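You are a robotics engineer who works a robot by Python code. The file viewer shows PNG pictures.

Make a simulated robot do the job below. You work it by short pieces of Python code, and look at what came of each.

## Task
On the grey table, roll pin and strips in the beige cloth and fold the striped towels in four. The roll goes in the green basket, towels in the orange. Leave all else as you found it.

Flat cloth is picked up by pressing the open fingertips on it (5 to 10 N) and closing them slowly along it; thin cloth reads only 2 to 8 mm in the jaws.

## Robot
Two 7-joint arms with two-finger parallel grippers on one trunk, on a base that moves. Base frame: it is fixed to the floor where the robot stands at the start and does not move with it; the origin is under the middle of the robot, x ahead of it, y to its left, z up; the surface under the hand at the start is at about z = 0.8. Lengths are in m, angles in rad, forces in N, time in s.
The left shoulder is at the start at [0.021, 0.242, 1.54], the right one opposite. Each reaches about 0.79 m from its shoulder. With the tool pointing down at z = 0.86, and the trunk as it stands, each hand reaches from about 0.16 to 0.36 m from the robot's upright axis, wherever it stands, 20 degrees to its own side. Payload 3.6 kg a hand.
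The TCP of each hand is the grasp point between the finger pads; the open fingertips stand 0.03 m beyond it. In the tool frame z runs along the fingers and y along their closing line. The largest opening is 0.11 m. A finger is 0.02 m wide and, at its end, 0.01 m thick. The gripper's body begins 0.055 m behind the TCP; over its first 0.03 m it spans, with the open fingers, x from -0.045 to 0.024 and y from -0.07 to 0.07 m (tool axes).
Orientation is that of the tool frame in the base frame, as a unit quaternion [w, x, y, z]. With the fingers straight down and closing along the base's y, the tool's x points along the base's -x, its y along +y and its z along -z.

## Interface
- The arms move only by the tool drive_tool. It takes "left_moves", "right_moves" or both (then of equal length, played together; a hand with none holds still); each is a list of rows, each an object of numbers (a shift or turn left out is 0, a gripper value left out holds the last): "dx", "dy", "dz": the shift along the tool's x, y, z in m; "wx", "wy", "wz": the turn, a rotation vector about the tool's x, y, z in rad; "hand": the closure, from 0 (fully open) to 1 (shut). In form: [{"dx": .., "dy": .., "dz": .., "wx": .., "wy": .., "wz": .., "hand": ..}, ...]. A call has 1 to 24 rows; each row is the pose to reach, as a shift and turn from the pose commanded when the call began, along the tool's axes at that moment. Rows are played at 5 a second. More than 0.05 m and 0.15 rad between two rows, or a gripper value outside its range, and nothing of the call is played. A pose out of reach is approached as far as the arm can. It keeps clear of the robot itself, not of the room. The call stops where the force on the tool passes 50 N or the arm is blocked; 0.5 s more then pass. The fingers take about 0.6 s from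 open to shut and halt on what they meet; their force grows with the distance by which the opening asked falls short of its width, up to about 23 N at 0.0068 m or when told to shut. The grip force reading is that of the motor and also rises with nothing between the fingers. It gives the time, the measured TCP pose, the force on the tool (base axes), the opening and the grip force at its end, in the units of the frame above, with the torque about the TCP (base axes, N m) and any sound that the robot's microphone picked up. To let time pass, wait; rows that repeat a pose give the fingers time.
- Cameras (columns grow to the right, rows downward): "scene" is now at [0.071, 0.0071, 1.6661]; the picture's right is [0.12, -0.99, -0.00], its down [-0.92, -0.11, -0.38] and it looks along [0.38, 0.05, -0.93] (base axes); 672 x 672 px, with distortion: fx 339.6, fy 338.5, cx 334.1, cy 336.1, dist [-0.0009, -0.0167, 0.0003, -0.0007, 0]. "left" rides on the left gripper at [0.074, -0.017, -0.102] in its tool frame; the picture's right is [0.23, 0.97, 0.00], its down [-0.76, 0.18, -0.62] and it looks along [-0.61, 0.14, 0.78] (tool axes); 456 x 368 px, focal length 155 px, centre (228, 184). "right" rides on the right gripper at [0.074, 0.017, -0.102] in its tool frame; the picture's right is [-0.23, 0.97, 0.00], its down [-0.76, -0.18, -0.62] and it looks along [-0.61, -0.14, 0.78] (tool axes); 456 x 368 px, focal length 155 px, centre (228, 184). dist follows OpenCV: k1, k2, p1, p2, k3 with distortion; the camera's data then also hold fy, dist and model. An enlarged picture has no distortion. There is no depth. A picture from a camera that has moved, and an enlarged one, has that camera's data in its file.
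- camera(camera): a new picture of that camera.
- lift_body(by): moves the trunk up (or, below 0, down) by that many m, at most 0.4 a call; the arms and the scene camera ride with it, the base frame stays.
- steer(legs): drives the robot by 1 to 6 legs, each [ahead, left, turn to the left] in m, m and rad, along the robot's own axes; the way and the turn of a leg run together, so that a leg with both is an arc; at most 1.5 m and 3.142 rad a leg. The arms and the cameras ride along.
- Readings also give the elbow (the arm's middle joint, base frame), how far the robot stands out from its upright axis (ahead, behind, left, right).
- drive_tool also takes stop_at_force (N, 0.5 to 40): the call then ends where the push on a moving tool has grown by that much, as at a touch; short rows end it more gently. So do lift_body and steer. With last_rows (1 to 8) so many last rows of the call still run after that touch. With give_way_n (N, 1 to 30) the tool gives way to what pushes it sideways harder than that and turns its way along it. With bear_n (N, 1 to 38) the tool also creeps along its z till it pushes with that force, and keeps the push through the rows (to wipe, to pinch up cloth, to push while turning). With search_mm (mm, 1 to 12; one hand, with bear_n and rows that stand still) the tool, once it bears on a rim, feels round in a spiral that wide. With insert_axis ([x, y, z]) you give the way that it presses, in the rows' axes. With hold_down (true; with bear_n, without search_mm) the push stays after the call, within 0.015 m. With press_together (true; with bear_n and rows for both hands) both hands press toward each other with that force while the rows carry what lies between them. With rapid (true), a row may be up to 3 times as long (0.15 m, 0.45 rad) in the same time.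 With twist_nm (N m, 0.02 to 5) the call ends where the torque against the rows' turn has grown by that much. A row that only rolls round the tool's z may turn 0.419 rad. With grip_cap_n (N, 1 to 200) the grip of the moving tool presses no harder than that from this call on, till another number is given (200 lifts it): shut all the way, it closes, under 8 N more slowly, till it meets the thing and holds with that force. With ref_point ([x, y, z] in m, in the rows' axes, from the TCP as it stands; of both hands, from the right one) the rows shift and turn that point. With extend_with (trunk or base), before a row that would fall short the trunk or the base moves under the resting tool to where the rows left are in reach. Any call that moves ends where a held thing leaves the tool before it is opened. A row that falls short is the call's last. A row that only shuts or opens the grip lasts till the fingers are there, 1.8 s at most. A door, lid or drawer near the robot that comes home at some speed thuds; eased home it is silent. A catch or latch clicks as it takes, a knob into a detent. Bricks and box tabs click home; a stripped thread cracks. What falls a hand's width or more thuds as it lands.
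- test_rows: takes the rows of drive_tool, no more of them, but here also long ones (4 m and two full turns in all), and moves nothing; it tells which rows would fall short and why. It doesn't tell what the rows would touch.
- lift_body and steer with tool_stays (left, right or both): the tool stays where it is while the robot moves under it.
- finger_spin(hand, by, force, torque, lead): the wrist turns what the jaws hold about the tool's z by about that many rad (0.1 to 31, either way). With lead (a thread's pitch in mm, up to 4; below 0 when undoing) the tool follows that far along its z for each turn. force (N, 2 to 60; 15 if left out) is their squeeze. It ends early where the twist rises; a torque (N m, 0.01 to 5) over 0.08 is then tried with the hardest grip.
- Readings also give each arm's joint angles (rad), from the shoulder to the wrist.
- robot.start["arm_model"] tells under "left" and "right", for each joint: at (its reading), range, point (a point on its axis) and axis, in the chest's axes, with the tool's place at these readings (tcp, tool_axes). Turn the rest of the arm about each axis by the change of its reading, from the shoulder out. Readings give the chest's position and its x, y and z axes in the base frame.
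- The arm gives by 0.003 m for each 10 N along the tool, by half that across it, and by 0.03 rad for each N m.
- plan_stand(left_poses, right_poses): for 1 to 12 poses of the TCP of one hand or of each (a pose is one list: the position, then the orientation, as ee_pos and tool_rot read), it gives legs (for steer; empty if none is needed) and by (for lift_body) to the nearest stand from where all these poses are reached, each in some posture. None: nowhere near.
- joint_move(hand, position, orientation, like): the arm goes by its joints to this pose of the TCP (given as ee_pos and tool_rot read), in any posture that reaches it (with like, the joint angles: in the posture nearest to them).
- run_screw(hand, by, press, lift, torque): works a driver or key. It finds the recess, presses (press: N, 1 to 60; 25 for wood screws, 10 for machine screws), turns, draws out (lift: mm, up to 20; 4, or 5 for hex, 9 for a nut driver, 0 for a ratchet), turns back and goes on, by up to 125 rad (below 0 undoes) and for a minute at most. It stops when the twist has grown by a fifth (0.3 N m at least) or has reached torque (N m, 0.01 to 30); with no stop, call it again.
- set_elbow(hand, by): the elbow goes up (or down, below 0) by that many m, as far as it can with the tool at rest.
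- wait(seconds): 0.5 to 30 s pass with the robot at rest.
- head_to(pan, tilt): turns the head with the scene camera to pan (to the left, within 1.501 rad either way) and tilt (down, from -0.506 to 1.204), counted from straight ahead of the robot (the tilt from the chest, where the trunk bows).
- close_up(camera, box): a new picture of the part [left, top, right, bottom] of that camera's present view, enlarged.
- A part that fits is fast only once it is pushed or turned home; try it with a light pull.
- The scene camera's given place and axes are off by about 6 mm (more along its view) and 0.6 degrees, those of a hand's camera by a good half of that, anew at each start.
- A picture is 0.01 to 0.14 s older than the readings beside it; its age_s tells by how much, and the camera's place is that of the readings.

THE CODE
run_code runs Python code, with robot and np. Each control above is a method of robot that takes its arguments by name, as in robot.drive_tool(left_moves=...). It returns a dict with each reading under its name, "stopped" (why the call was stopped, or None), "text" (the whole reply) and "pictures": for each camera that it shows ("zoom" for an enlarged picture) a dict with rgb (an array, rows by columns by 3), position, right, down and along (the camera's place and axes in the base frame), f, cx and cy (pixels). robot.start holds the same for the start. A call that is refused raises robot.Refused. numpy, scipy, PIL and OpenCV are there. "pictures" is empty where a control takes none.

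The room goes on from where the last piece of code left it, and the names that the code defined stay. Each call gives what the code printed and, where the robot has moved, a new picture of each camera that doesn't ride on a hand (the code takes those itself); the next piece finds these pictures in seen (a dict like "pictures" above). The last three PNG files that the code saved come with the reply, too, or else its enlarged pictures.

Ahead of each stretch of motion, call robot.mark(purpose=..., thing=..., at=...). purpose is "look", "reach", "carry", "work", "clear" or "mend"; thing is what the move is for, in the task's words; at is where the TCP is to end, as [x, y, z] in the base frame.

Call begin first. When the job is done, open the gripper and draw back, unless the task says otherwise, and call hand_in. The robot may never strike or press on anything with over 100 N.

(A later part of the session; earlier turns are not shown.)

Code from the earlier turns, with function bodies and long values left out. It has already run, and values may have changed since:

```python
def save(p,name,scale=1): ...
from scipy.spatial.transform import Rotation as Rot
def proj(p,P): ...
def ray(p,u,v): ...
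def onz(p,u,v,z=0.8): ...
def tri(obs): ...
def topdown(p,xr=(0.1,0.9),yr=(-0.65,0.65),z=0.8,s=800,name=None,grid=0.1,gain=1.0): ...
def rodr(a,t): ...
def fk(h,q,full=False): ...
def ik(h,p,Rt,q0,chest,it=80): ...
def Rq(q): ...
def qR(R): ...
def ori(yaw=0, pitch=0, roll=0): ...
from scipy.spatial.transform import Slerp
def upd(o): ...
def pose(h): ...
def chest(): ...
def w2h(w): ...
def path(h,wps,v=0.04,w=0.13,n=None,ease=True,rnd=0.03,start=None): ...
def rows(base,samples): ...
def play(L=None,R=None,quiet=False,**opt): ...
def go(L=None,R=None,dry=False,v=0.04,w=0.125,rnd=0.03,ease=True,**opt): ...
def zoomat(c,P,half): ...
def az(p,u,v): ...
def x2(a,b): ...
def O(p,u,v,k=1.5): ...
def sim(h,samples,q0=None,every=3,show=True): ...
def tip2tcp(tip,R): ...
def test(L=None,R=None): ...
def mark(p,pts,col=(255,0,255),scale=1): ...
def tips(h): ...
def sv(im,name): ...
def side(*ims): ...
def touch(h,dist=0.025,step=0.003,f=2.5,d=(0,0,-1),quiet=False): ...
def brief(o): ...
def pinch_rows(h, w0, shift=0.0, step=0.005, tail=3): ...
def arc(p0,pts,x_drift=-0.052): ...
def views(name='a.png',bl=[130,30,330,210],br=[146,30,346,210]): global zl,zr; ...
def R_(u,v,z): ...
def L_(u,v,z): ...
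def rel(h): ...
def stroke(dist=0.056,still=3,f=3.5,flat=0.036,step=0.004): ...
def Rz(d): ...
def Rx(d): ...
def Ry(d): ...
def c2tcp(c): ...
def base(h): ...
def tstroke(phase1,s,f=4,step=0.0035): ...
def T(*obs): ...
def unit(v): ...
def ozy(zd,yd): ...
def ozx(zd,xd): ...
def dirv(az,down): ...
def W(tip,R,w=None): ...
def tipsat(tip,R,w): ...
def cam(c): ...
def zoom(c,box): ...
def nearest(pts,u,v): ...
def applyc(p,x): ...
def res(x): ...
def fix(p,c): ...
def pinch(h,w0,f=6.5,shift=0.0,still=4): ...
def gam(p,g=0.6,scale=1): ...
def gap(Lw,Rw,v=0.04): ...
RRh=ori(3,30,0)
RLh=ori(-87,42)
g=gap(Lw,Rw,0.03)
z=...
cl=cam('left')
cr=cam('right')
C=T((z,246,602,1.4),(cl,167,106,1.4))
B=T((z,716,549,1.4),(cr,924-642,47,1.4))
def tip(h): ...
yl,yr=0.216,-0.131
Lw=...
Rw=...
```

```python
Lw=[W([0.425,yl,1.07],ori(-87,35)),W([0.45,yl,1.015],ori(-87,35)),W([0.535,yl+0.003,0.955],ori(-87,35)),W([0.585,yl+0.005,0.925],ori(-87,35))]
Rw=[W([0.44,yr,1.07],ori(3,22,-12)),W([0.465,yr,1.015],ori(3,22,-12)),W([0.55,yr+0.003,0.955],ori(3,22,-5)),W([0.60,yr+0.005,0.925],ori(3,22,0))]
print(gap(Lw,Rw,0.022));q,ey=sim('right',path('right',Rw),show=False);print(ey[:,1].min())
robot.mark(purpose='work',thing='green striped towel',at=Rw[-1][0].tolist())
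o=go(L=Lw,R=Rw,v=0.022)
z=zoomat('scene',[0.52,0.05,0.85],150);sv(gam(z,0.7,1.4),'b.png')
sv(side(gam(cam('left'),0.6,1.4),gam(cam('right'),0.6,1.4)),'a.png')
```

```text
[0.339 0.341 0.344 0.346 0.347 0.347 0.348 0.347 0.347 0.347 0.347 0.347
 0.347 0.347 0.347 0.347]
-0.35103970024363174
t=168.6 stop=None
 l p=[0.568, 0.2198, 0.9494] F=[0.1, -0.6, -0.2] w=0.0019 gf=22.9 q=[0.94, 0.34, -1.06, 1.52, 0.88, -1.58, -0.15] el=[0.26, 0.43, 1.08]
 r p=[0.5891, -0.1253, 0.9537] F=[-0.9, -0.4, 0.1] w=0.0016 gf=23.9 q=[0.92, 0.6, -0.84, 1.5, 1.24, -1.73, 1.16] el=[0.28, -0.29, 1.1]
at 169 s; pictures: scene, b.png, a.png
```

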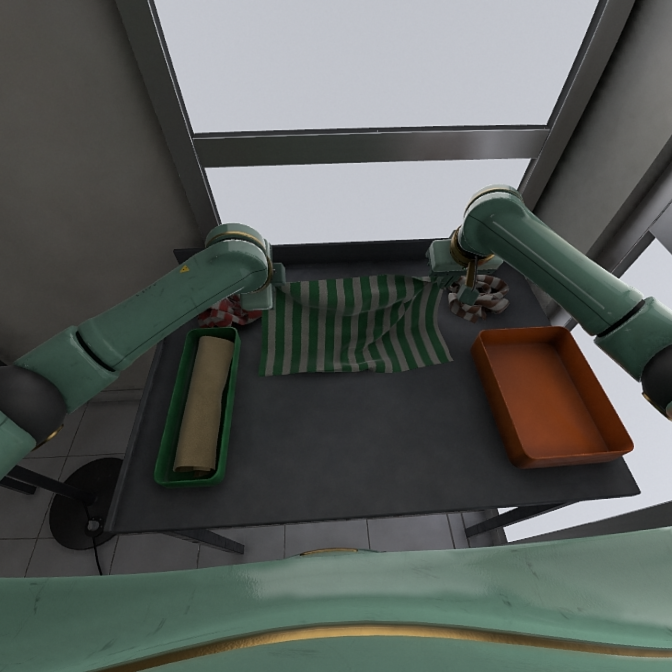

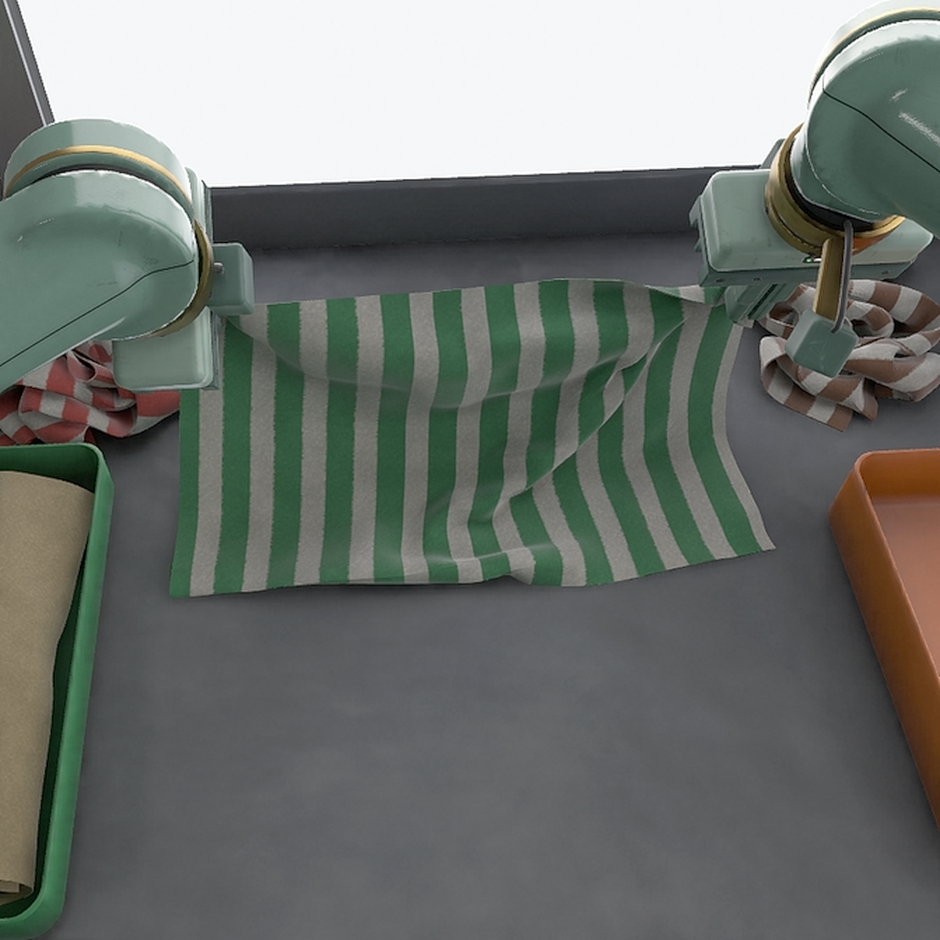

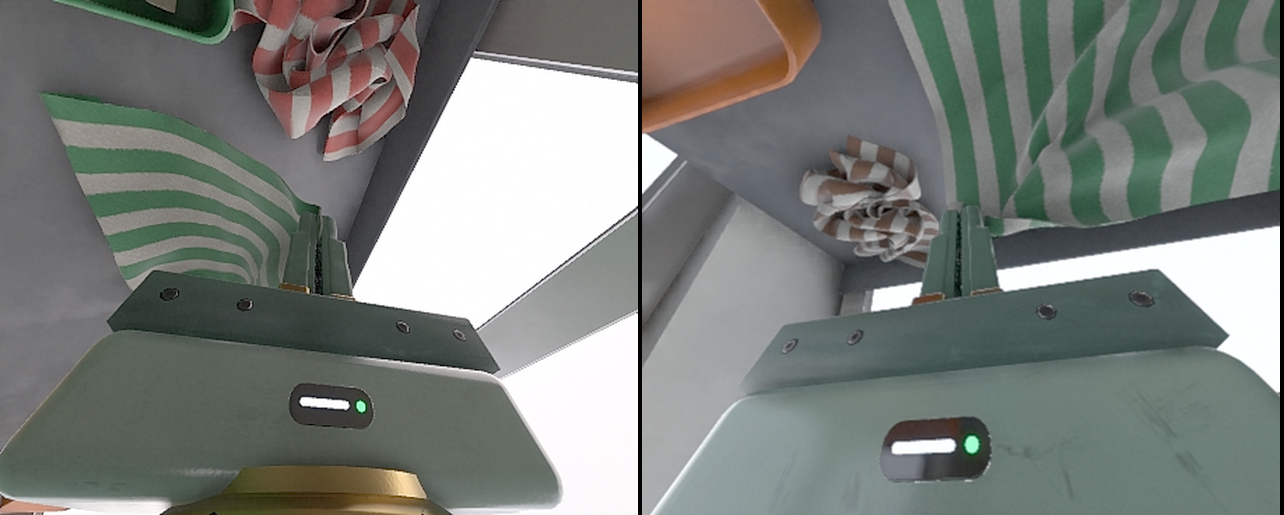

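```python
k=1.4
for nm,u,v in[('C',170,596),('m1',300,586),('m2',420,583),('m3',510,576),('m4',585,586),('B',776,549)]: print(nm,onz(z,u/k,v/k,.803))
cl=cam('left');print(onz(cl,41/k,93/k,.803))
print(tip('left'),tip('right'))
z2=zoomat('scene',[0.45,0.05,0.8],55);sv(gam(z2,0.7,1.2),'a.png')
```

```text
C [0.451  0.2439 0.803 ]
m1 [0.4593 0.16   0.803 ]
m2 [0.4624 0.0814 0.803 ]
m3 [0.4683 0.022  0.803 ]
m4 [ 0.4613 -0.0269  0.803 ]
B [ 0.4911 -0.1584  0.803 ]
[0.4585 0.2462 0.803 ]
[0.5853 0.2196 0.9249] [ 0.6004 -0.1252  0.9259]
at 169 s; pictures: a.png
```

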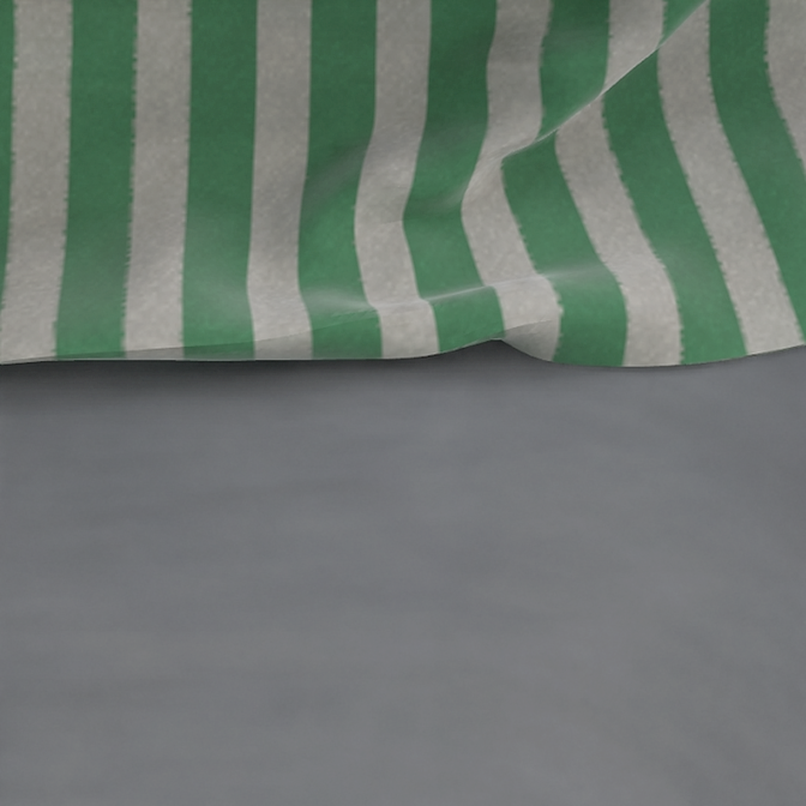

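```python
robot.mark(purpose='work',thing='green striped towel',at=[0.53,-0.13,0.885])
o=go(L=[W([0.59,0.229,0.922],ori(-87,35))],R=[W([0.612,-0.131,0.918],ori(4,22))],v=0.006,quiet=True)
z2=zoomat('scene',[0.52,0.05,0.85],130);sv(gam(z2,0.7,1.2),'a.png')
o=go(L=[W([0.55,0.231,0.888],ori(-86,38)),W([0.51,0.232,0.848],ori(-86,42))],R=[W([0.575,-0.13,0.885],ori(4,18)),W([0.538,-0.129,0.846],ori(4,12))],v=0.015)
z=zoomat('scene',[0.52,0.05,0.82],130);sv(gam(z,0.7,1.4),'b.png')
views('c.png',bl=[60,20,340,220],br=[126,20,406,220])
```

```text
t=172.8 stop=None
 l p=[0.49, 0.231, 0.8698] F=[0.0, -0.6, -0.2] w=0.0019 gf=23.7 q=[0.68, 0.47, -1.15, 1.72, 0.49, -1.43, 0.03] el=[0.19, 0.46, 1.03]
 r p=[0.5314, -0.1297, 0.8758] F=[-0.3, -0.5, 0.2] w=0.0016 gf=22.7 q=[0.79, 0.61, -0.89, 1.49, 1.29, -1.73, 1.16] el=[0.26, -0.3, 1.08]
at 173 s; pictures: scene, a.png, b.png, c.png
```

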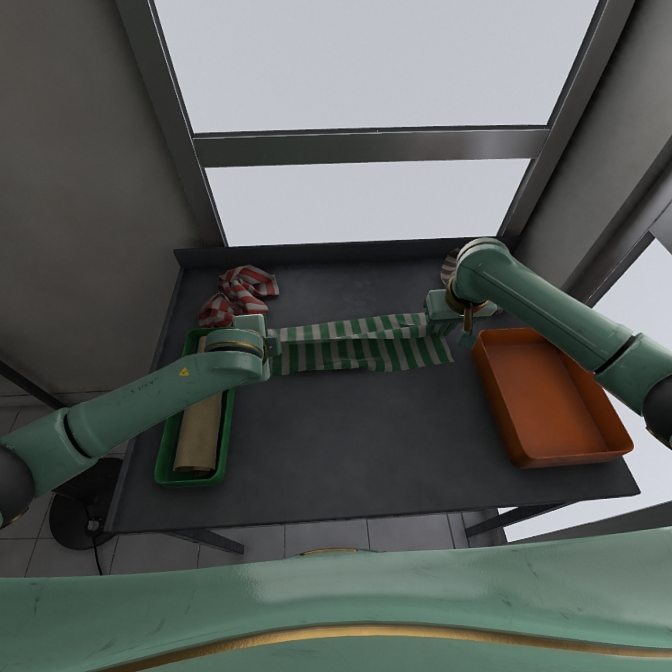

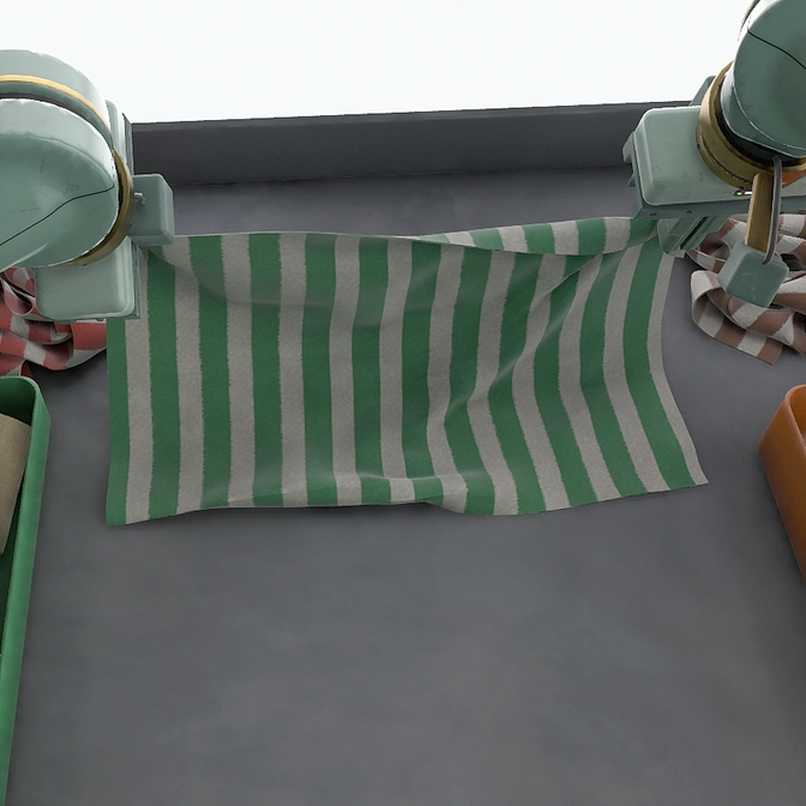

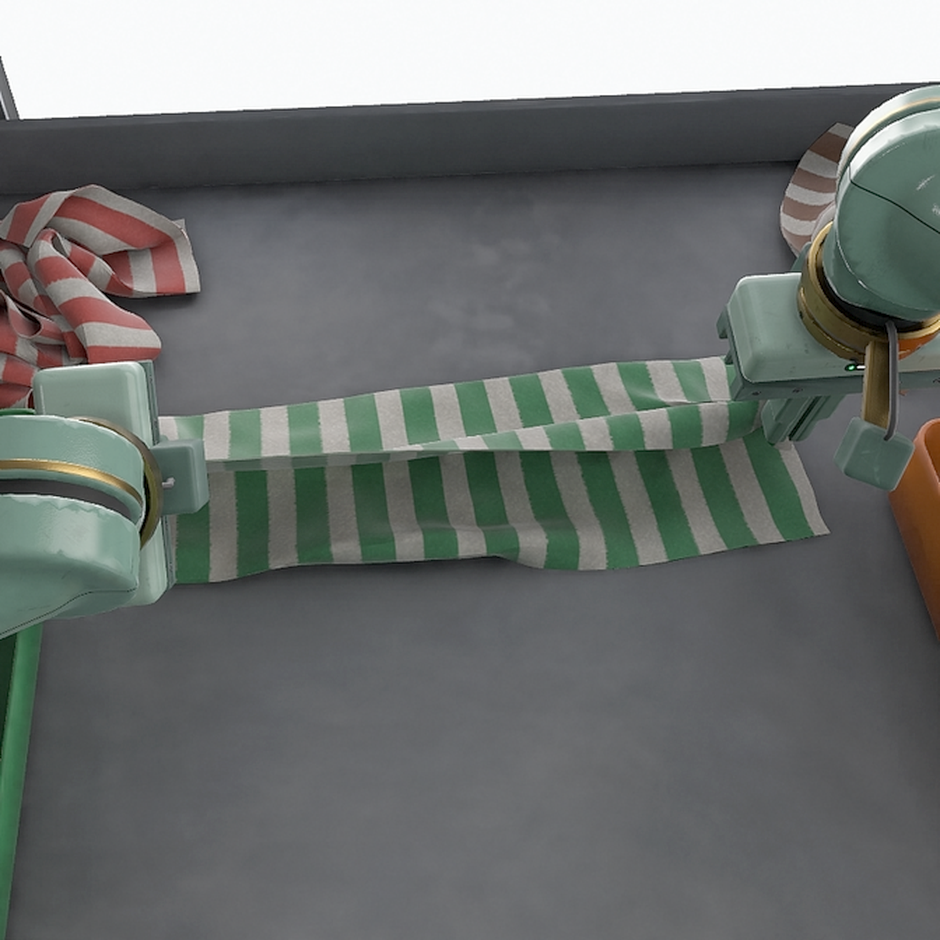

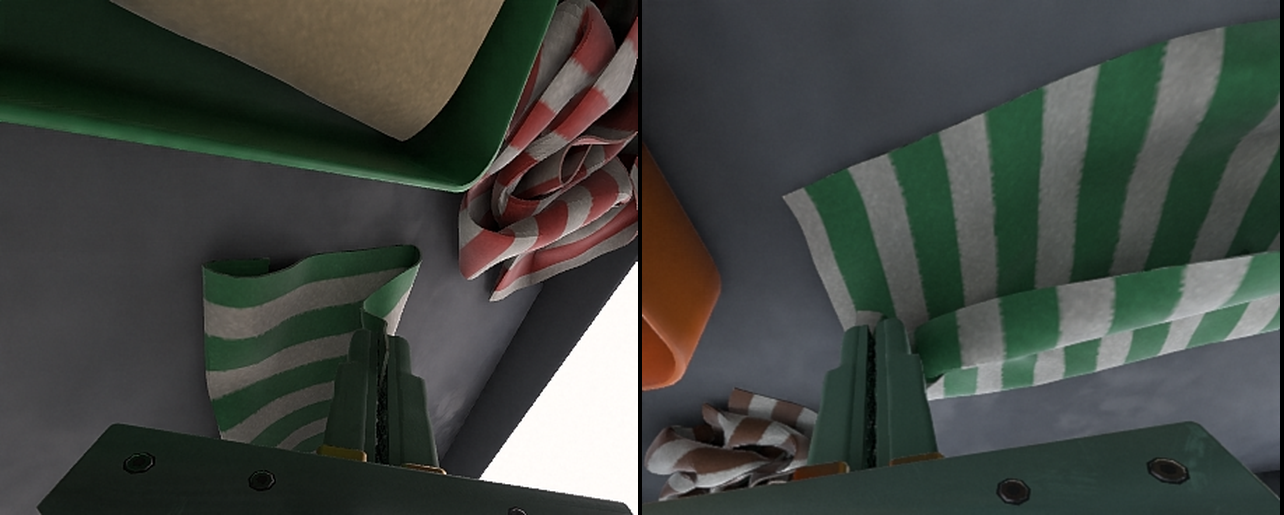

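```python
yl,yr=0.224,-0.136
robot.mark(purpose='mend',thing='green striped towel',at=[0.58,-0.136,1.09])
Lw=[W([0.55,0.228,0.95],ori(-87,42)),W([0.585,yl,1.075],ori(-87,45))]
Rw=[W([0.57,-0.132,0.95],ori(3,15)),W([0.60,yr,1.075],ori(3,18))]
print(gap(Lw,Rw,0.025));t=go(L=Lw,R=Rw,dry=True)
if 'every row' in t:
    o=go(L=Lw,R=Rw,v=0.025)
    z=zoomat('scene',[0.58,0.05,0.95],150);sv(gam(z,0.7,1.4),'b.png')
    sv(side(gam(cam('left'),0.6,1.4),gam(cam('right'),0.6,1.4)),'a.png')
```

```text
[0.362 0.361 0.361 0.361 0.361 0.361 0.36  0.36  0.36  0.36  0.36 ]
7 rows
TEST: every row is in reach
t=175.8 stop=None
 l p=[0.5622, 0.2224, 1.0972] F=[-0.1, -0.7, -0.3] w=0.0019 gf=22.1 q=[1.06, 0.36, -0.91, 1.81, 1.02, -1.94, -0.0] el=[0.28, 0.44, 1.11]
 r p=[0.5902, -0.1361, 1.1036] F=[-0.5, -0.4, 0.2] w=0.0016 gf=23.2 q=[1.24, 0.64, -0.85, 1.53, 1.74, -2.18, 1.4] el=[0.32, -0.3, 1.18]
at 177 s; pictures: scene, b.png, a.png
```

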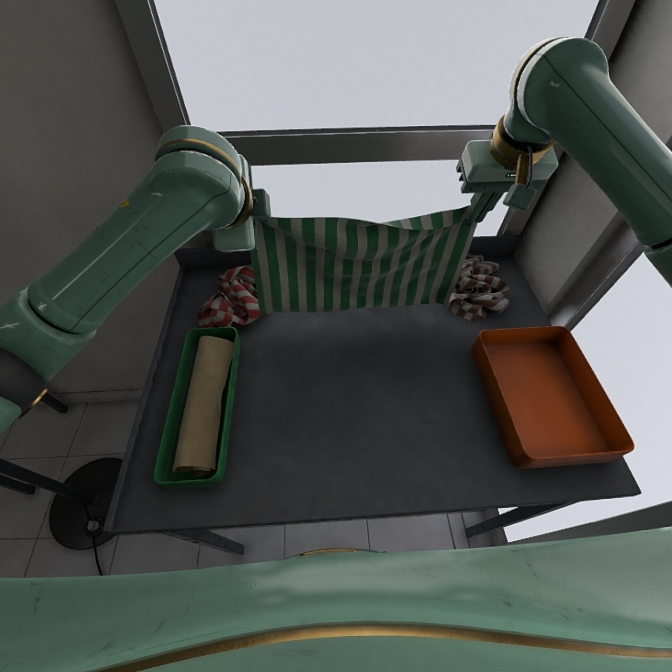

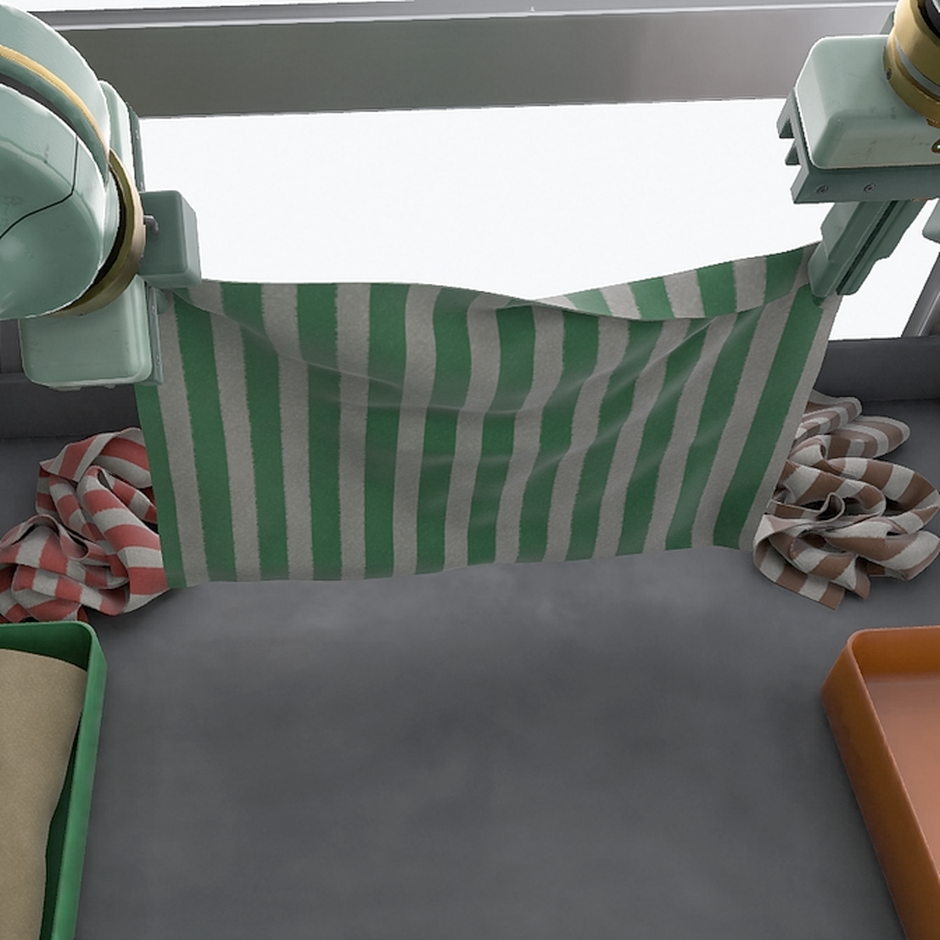

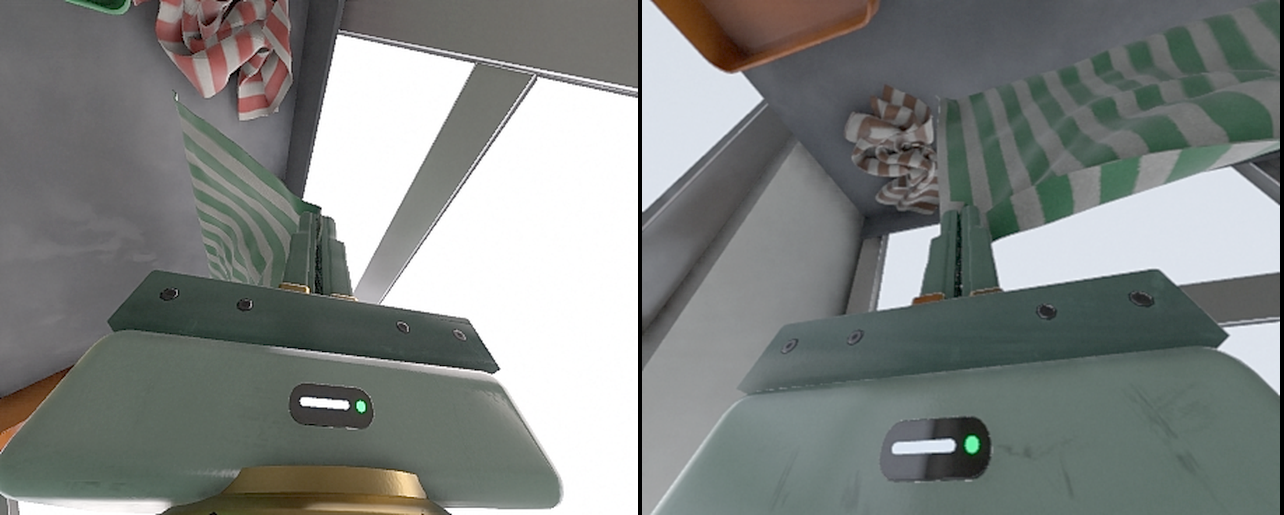

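```python
yl,yr=0.224,-0.140
Lw=[W([0.555,yl,1.035],ori(-87,42)),W([0.39,yl-0.004,0.92],ori(-87,25)),W([0.285,yl-0.008,0.825],ori(-87,10))]
Rw=[W([0.57,yr,1.03],ori(3,12,-3)),W([0.405,yr-0.004,0.915],ori(3,2,-10)),W([0.30,yr-0.008,0.818],ori(3,-8,-10))]
print(gap(Lw,Rw,0.022));q,ey=sim('right',path('right',Rw),show=False);print(ey[:,1].min(),ey[-1]);t=go(L=Lw,R=Rw,dry=True)
if 'every row' in t and ey[:,1].min()>-0.375:
    robot.mark(purpose='work',thing='green striped towel',at=Rw[-1][0].tolist())
    o=go(L=Lw,R=Rw,v=0.022)
    z=zoomat('scene',[0.40,0.05,0.8],150);sv(gam(z,0.7,1.4),'b.png')
    views('a.png',bl=[60,20,340,220],br=[126,20,406,220])
```

```text
[0.36  0.362 0.363 0.364 0.364 0.364 0.364 0.364 0.364 0.364 0.364 0.364
 0.364 0.364 0.364 0.364 0.364 0.364 0.364 0.364 0.364]
-0.3616617622937477 [ 0.1975 -0.3617  1.0841]
12 rows
TEST: every row is in reach
t=182.0 stop=None
 l p=[0.2794, 0.217, 0.8539] F=[-0.1, -0.5, 0.0] w=0.0019 gf=23.0 q=[0.47, 0.55, -1.16, 2.16, 1.13, -2.11, 0.39] el=[0.13, 0.48, 1.01]
 r p=[0.3039, -0.143, 0.8478] F=[0.3, 0.0, 0.0] w=0.0016 gf=23.0 q=[0.63, 0.88, -1.18, 2.06, 1.58, -2.07, 1.8] el=[0.2, -0.36, 1.08]
at 182 s; pictures: scene, b.png, a.png
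```

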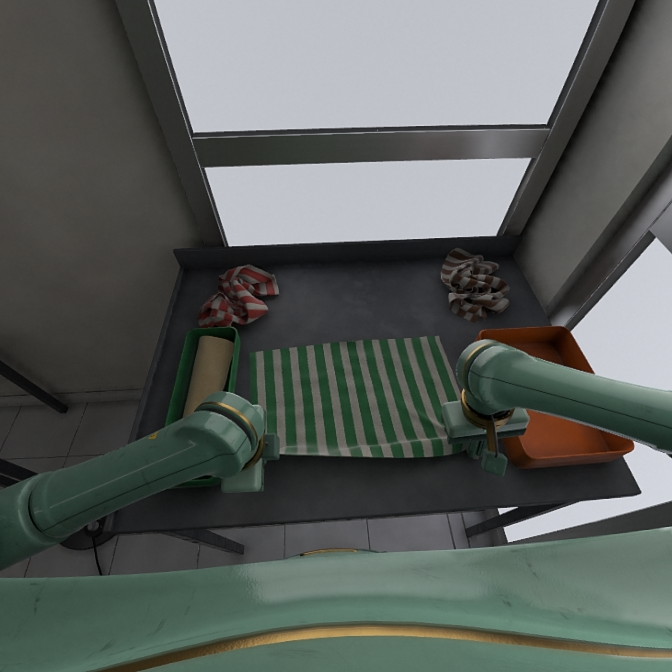

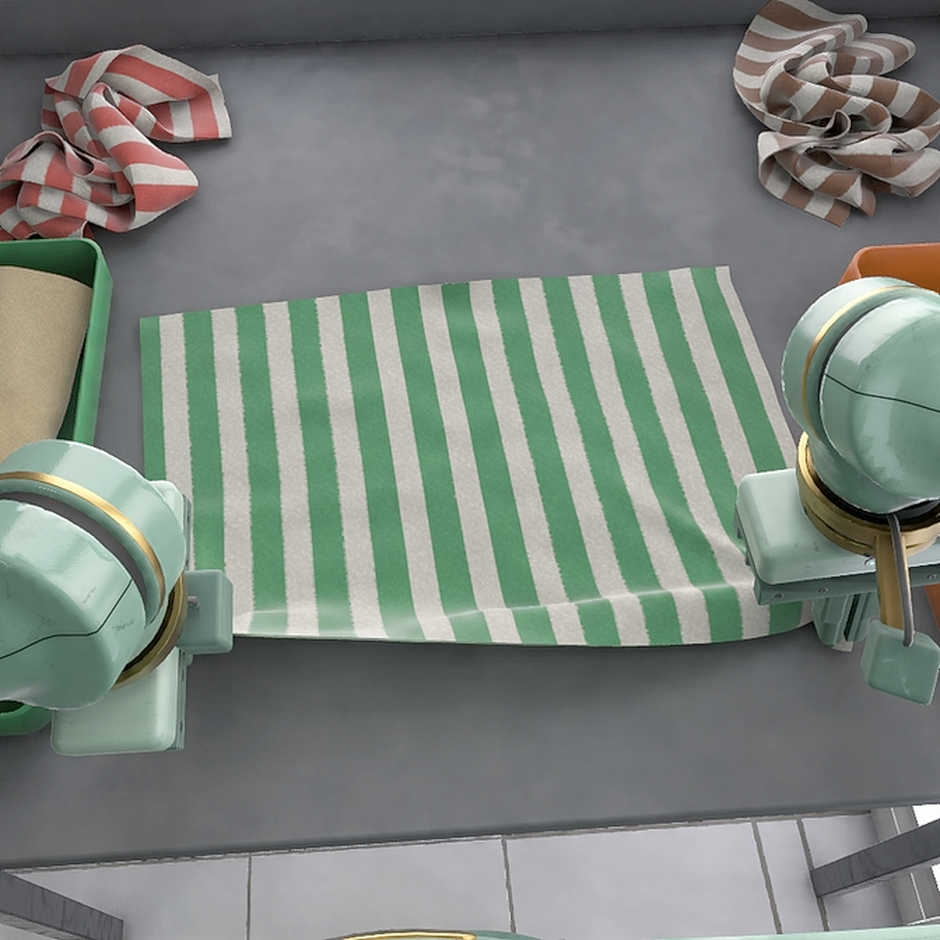

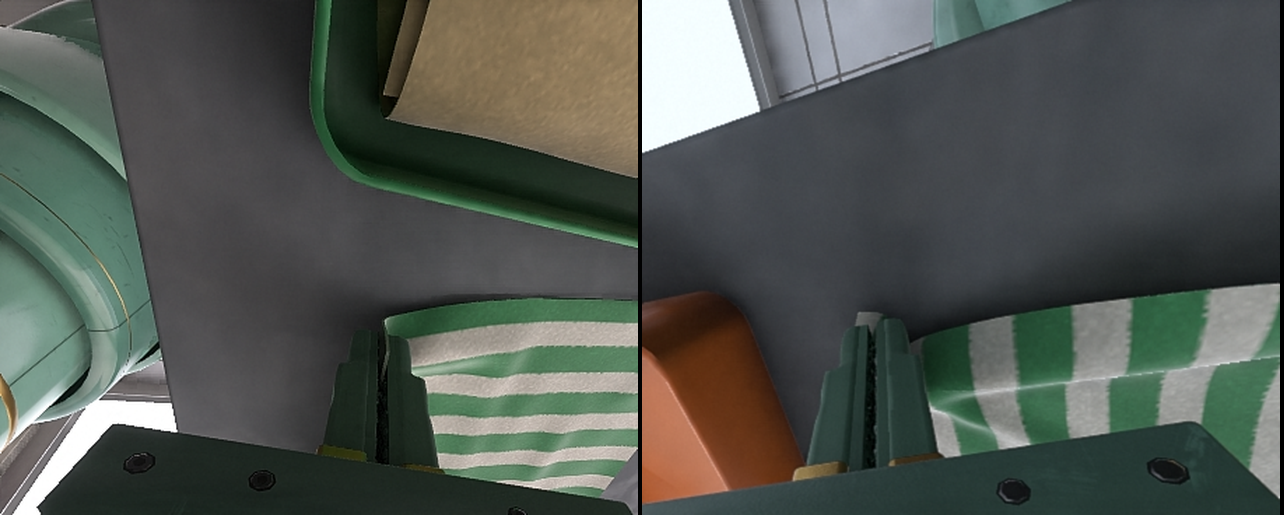

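```python
k=1.4
C=onz(z,140/k,318/k,.802);B=onz(z,729/k,266/k,.802);M=onz(z,440/k,283/k,.802);print(C,M,B,np.linalg.norm(C-B),tip('left'),tip('right'))
def foldpath(p0,p1,R0,R1,h,n=6,end=1.0):
    out=[];sl=Slerp([0,1],Rot.from_matrix([R0,R1]))
    for u in np.linspace(0,end,n+1)[1:]:
        p=p0+(p1-p0)*u;p[2]+=h*(0.5*np.sin(np.pi*u)+0.5*(1-abs(2*u-1)))
        out.append(W(p,sl(u).as_matrix()))
    return out
eL=C+[-0.016,-0.014,0.016];eR=B+[-0.016,0.028,0.014]
print(eL,eR,np.linalg.norm(eL-eR))
Lw=foldpath(tip('left'),eL,pose('left')[1],ori(-86,-10),0.085,end=0.9);Rw=foldpath(tip('right'),eR,pose('right')[1],ori(4,-15,-5),0.085,end=0.9)
print(gap(Lw,Rw,0.02));q,ey=sim('right',path('right',Rw),show=False);print(ey[:,1].min(),ey[-1]);t=go(L=Lw,R=Rw,dry=True)
```

```text
[0.5077 0.271  0.802 ] [0.5392 0.0659 0.802 ] [ 0.5562 -0.1397  0.802 ] 0.4135836049233941 [0.2846 0.217  0.8244] [ 0.2998 -0.1482  0.8185]
[0.4917 0.257  0.818 ] [ 0.5402 -0.1117  0.816 ] 0.37191132072485733
[0.366 0.366 0.366 0.367 0.367 0.367 0.368 0.368 0.369 0.369 0.369 0.37
 0.37  0.371 0.371 0.371]
-0.3579867636207109 [ 0.3135 -0.2187  1.0985]
8 rows
TEST: every row is in reach
at 182 s; pictures: scene
```

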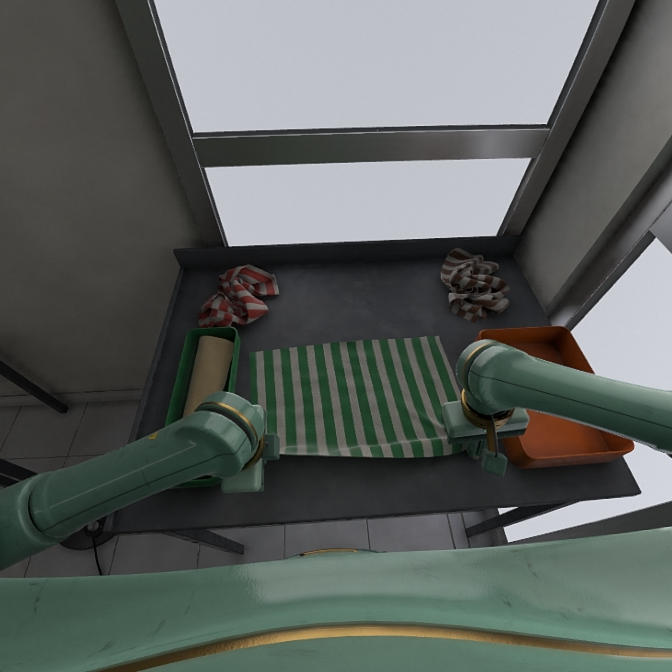

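```python
eR=B+[-0.016,0.033,0.014]
Rw=foldpath(tip('right'),eR,pose('right')[1],ori(6,-15,-5),0.085,end=0.9)
Lw=foldpath(tip('left'),eL,pose('left')[1],ori(-84,-10),0.085,end=0.9)
robot.mark(purpose='work',thing='green striped towel',at=Rw[-1][0].tolist())
o=go(L=Lw,R=Rw,v=0.02,rnd=0.015)
z=zoomat('scene',[0.47,0.06,0.8],135);sv(gam(z,0.7,1.4),'b.png')
views('a.png',bl=[60,20,340,220],br=[126,20,406,220])
```

```text
t=186.0 stop=None
 l p=[0.4759, 0.2544, 0.8695] F=[0.2, -0.4, -0.2] w=0.0019 gf=23.1 q=[0.89, 0.25, -0.91, 1.21, 1.57, -2.16, -0.1] el=[0.25, 0.4, 1.07]
 r p=[0.5233, -0.1098, 0.8659] F=[-0.2, -0.1, -0.3] w=0.0016 gf=22.9 q=[1.02, 0.36, -1.03, 0.96, 1.71, -2.12, 1.18] el=[0.31, -0.22, 1.1]
at 186 s; pictures: scene, b.png, a.png
```

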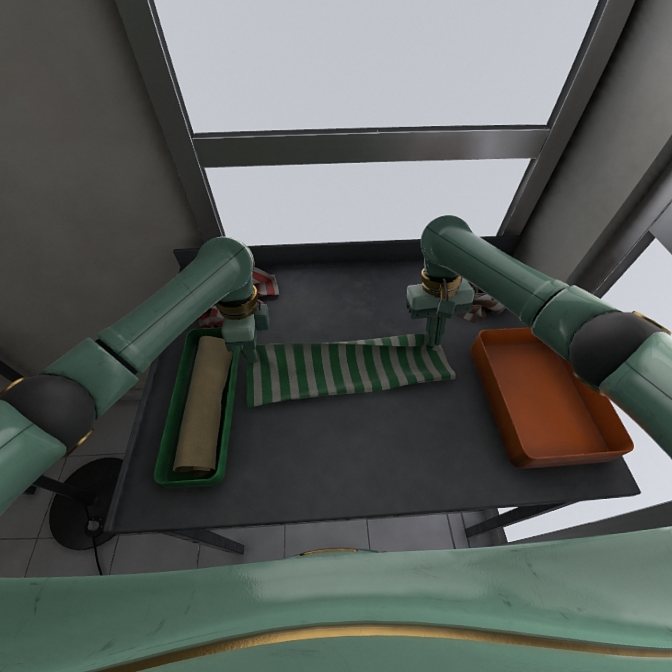

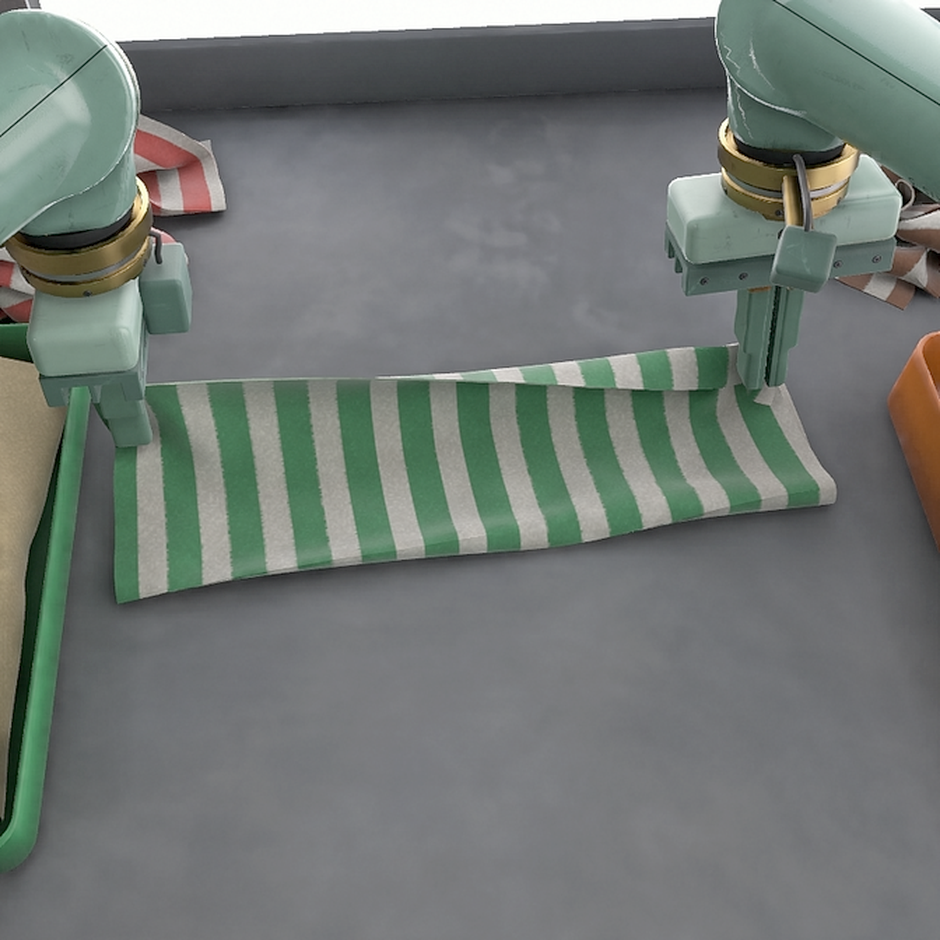

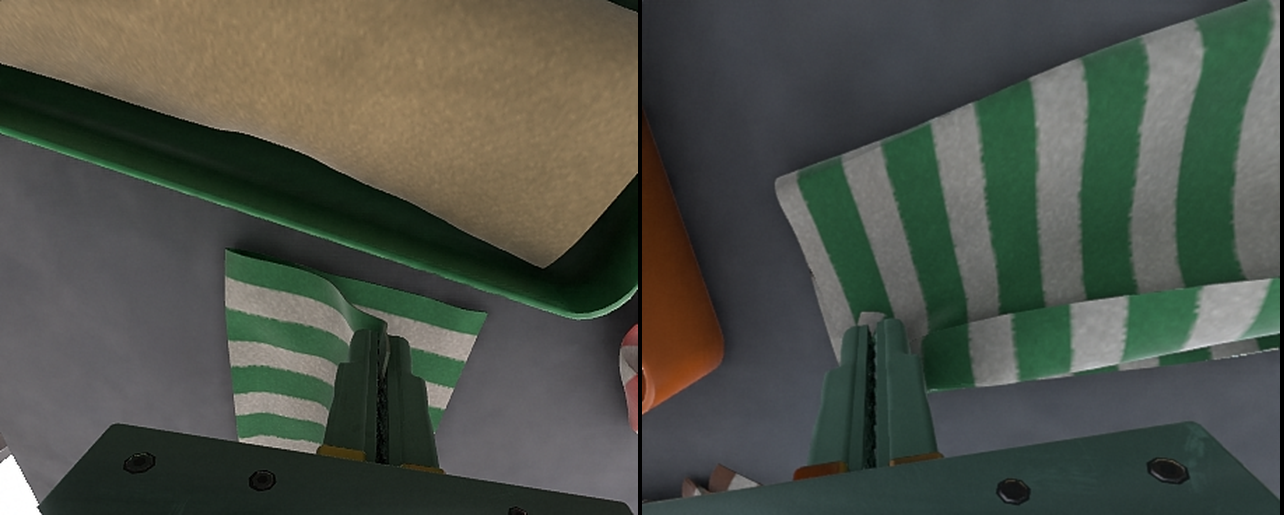

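```python
RLe=ori(-84,-12);RRe=ori(6,-17,-5)
eL=np.array([0.488,0.257,0.818]);eR=np.array([0.536,-0.107,0.815])
def relpath(h,e,R,w=0.026,fw=0.03):
    sm=path(h,[W(e,R)],v=0.012,ease=False)
    t=tip2tcp(e,R)
    sm+=[(t,R,w2h(0.014)),(t+[0.003,0,0],R,w2h(w)),(t+[0.012,0,0.002],R,w2h(w)),(t+[0.022,0,0.005],R,w2h(w)),(t+[fw,0,0.02],R,w2h(w))]
    return sm
b=relpath('left',eL,RLe);a=relpath('right',eR,RRe,fw=0.025)
b+=path('left',[W([0.49,0.26,0.88],ori(-70,0)),W([0.43,0.33,0.93],ori(-30,5))],start=b[-1])
a+=path('right',[W([0.54,-0.11,0.88],ori(6,0,-5)),W([0.45,-0.15,0.93],ori(6,5,-8))],start=a[-1])
t=test(b,a)
robot.mark(purpose='clear',thing='green striped towel',at=a[-1][0].tolist())
o=play(L=b,R=a)
z=zoomat('scene',[0.47,0.06,0.8],125);sv(gam(z,0.7,1.4),'b.png')
sv(side(gam(cam('left'),0.7,1.4),gam(cam('right'),0.7,1.4)),'a.png')
```

```text
TEST: right hand would fall short: row 7, 8, 9, 10 (row 7: the arm is stretched; short by 0.005 m and 0.0 rad; another posture of the arm reaches the last pose; with extend_with the robot looks for a place from which the rows are in reach)
t=187.9 stop=None
 l p=[0.5059, 0.2568, 0.8499] F=[-0.5, -0.5, -0.2] w=0.0259 gf=0.1 q=[0.99, 0.11, -0.89, 0.83, 1.5, -2.05, -0.32] el=[0.28, 0.36, 1.09]
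 r p=[0.5521, -0.1047, 0.8444] F=[0.5, 0.1, -0.5] w=0.0257 gf=0.0 q=[1.2, 0.03, -0.99, 0.16, 1.5, -1.84, 0.66] el=[0.35, -0.11, 1.14]
 !! right hand out of reach, approached as far as the arm can: row 6 (row 6: the arm is stretched; short by 0.005 m and 0.0 rad)
at 188 s; pictures: scene, b.png, a.png
```

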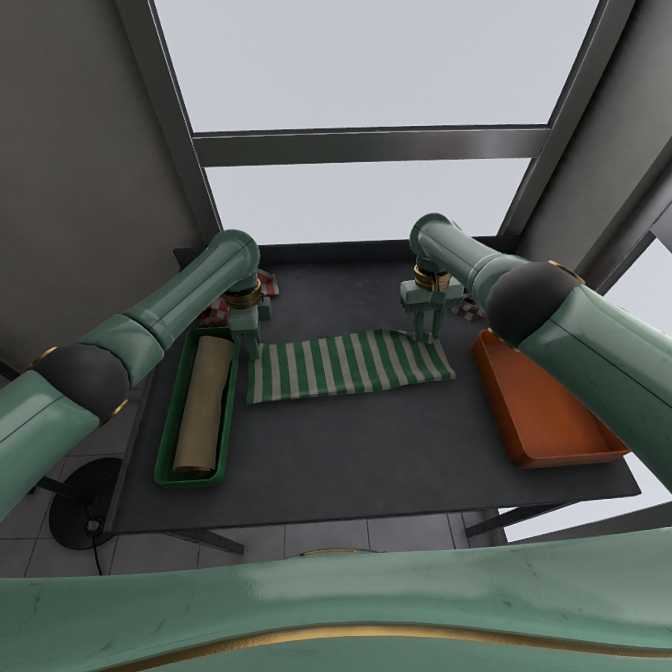

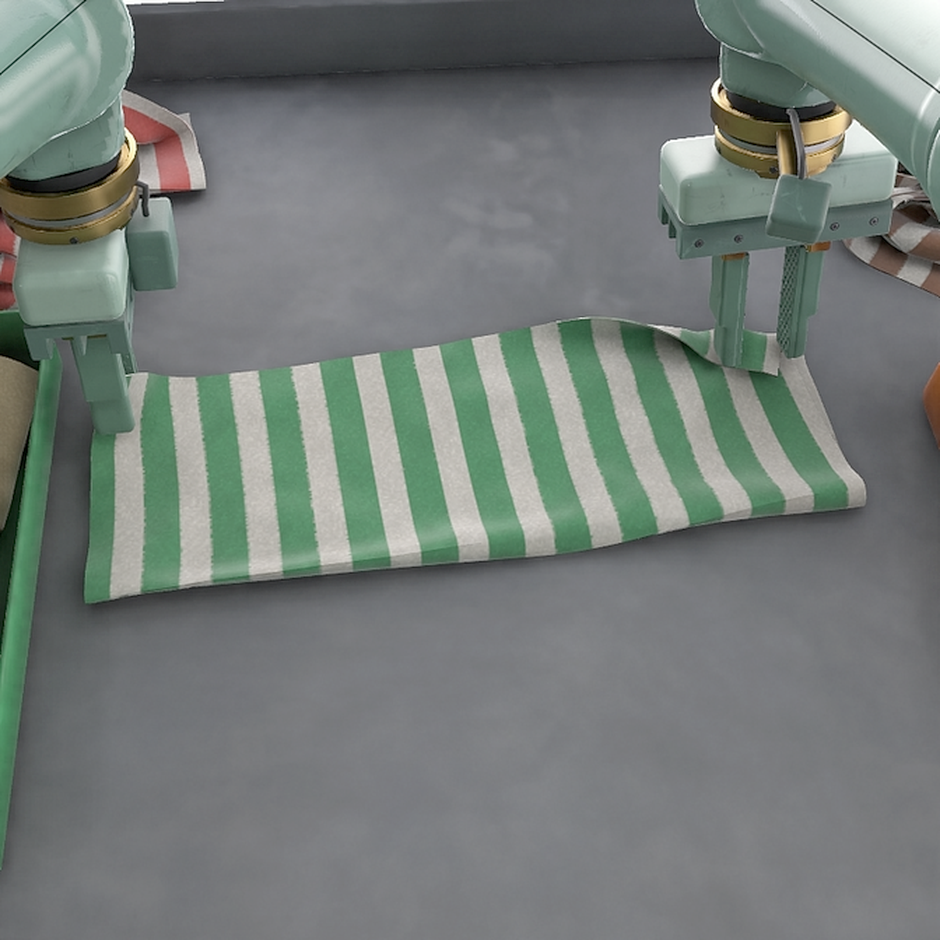

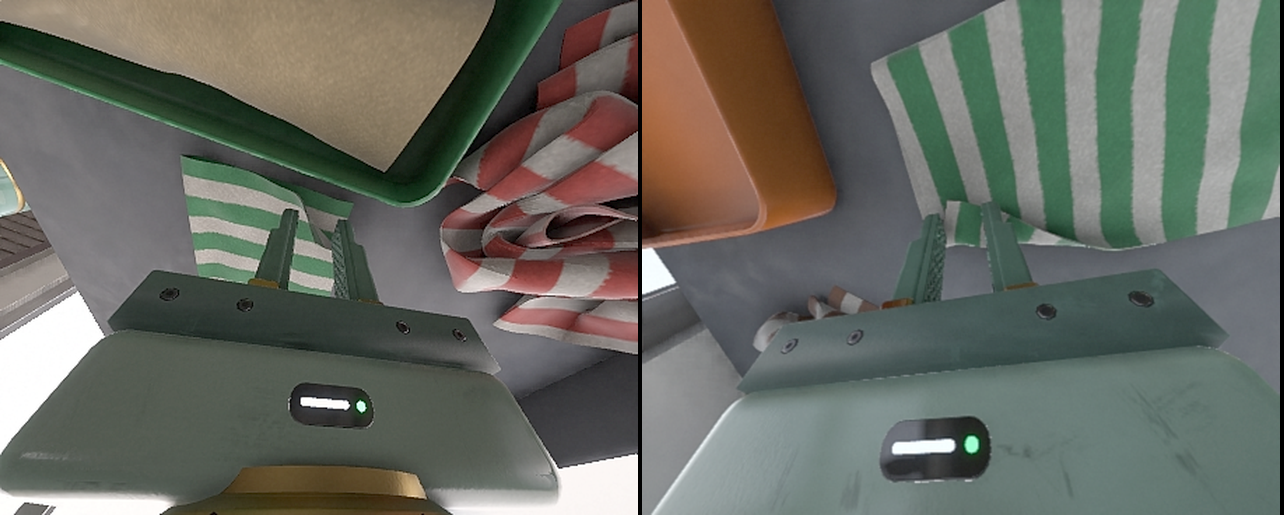

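```python
tl,tr=tip('left'),tip('right')
Lw=[W(tl+[0.008,0.002,0.02],ori(-84,-8)),W([0.49,0.26,0.88],ori(-70,0)),W([0.43,0.33,0.93],ori(-30,5))]
Rw=[W(tr+[0.006,0,0.02],ori(6,-10,-5)),W([0.54,-0.11,0.88],ori(6,0,-5)),W([0.47,-0.15,0.93],ori(6,5,-8))]
t=go(L=Lw,R=Rw,dry=True)
o=go(L=Lw,R=Rw,rnd=0.01)
z=zoomat('scene',[0.47,0.06,0.8],125);sv(gam(z,0.7,1.4),'b.png')
sv(side(gam(cam('left'),0.7,1.4),gam(cam('right'),0.7,1.4)),'a.png')
```

```text
10 rows
TEST: every row is in reach
t=190.3 stop=None
 l p=[0.427, 0.3298, 0.9598] F=[0.1, -0.4, 0.0] w=0.0259 gf=0.0 q=[0.82, 0.66, -0.86, 1.88, 1.72, -2.23, 1.09] el=[0.2, 0.52, 1.09]
 r p=[0.4668, -0.1455, 0.9596] F=[-0.2, -0.3, 0.1] w=0.0257 gf=0.1 q=[0.89, 0.76, -0.94, 1.84, 1.73, -2.26, 1.61] el=[0.26, -0.33, 1.11]
at 190 s; pictures: scene, b.png, a.png
```

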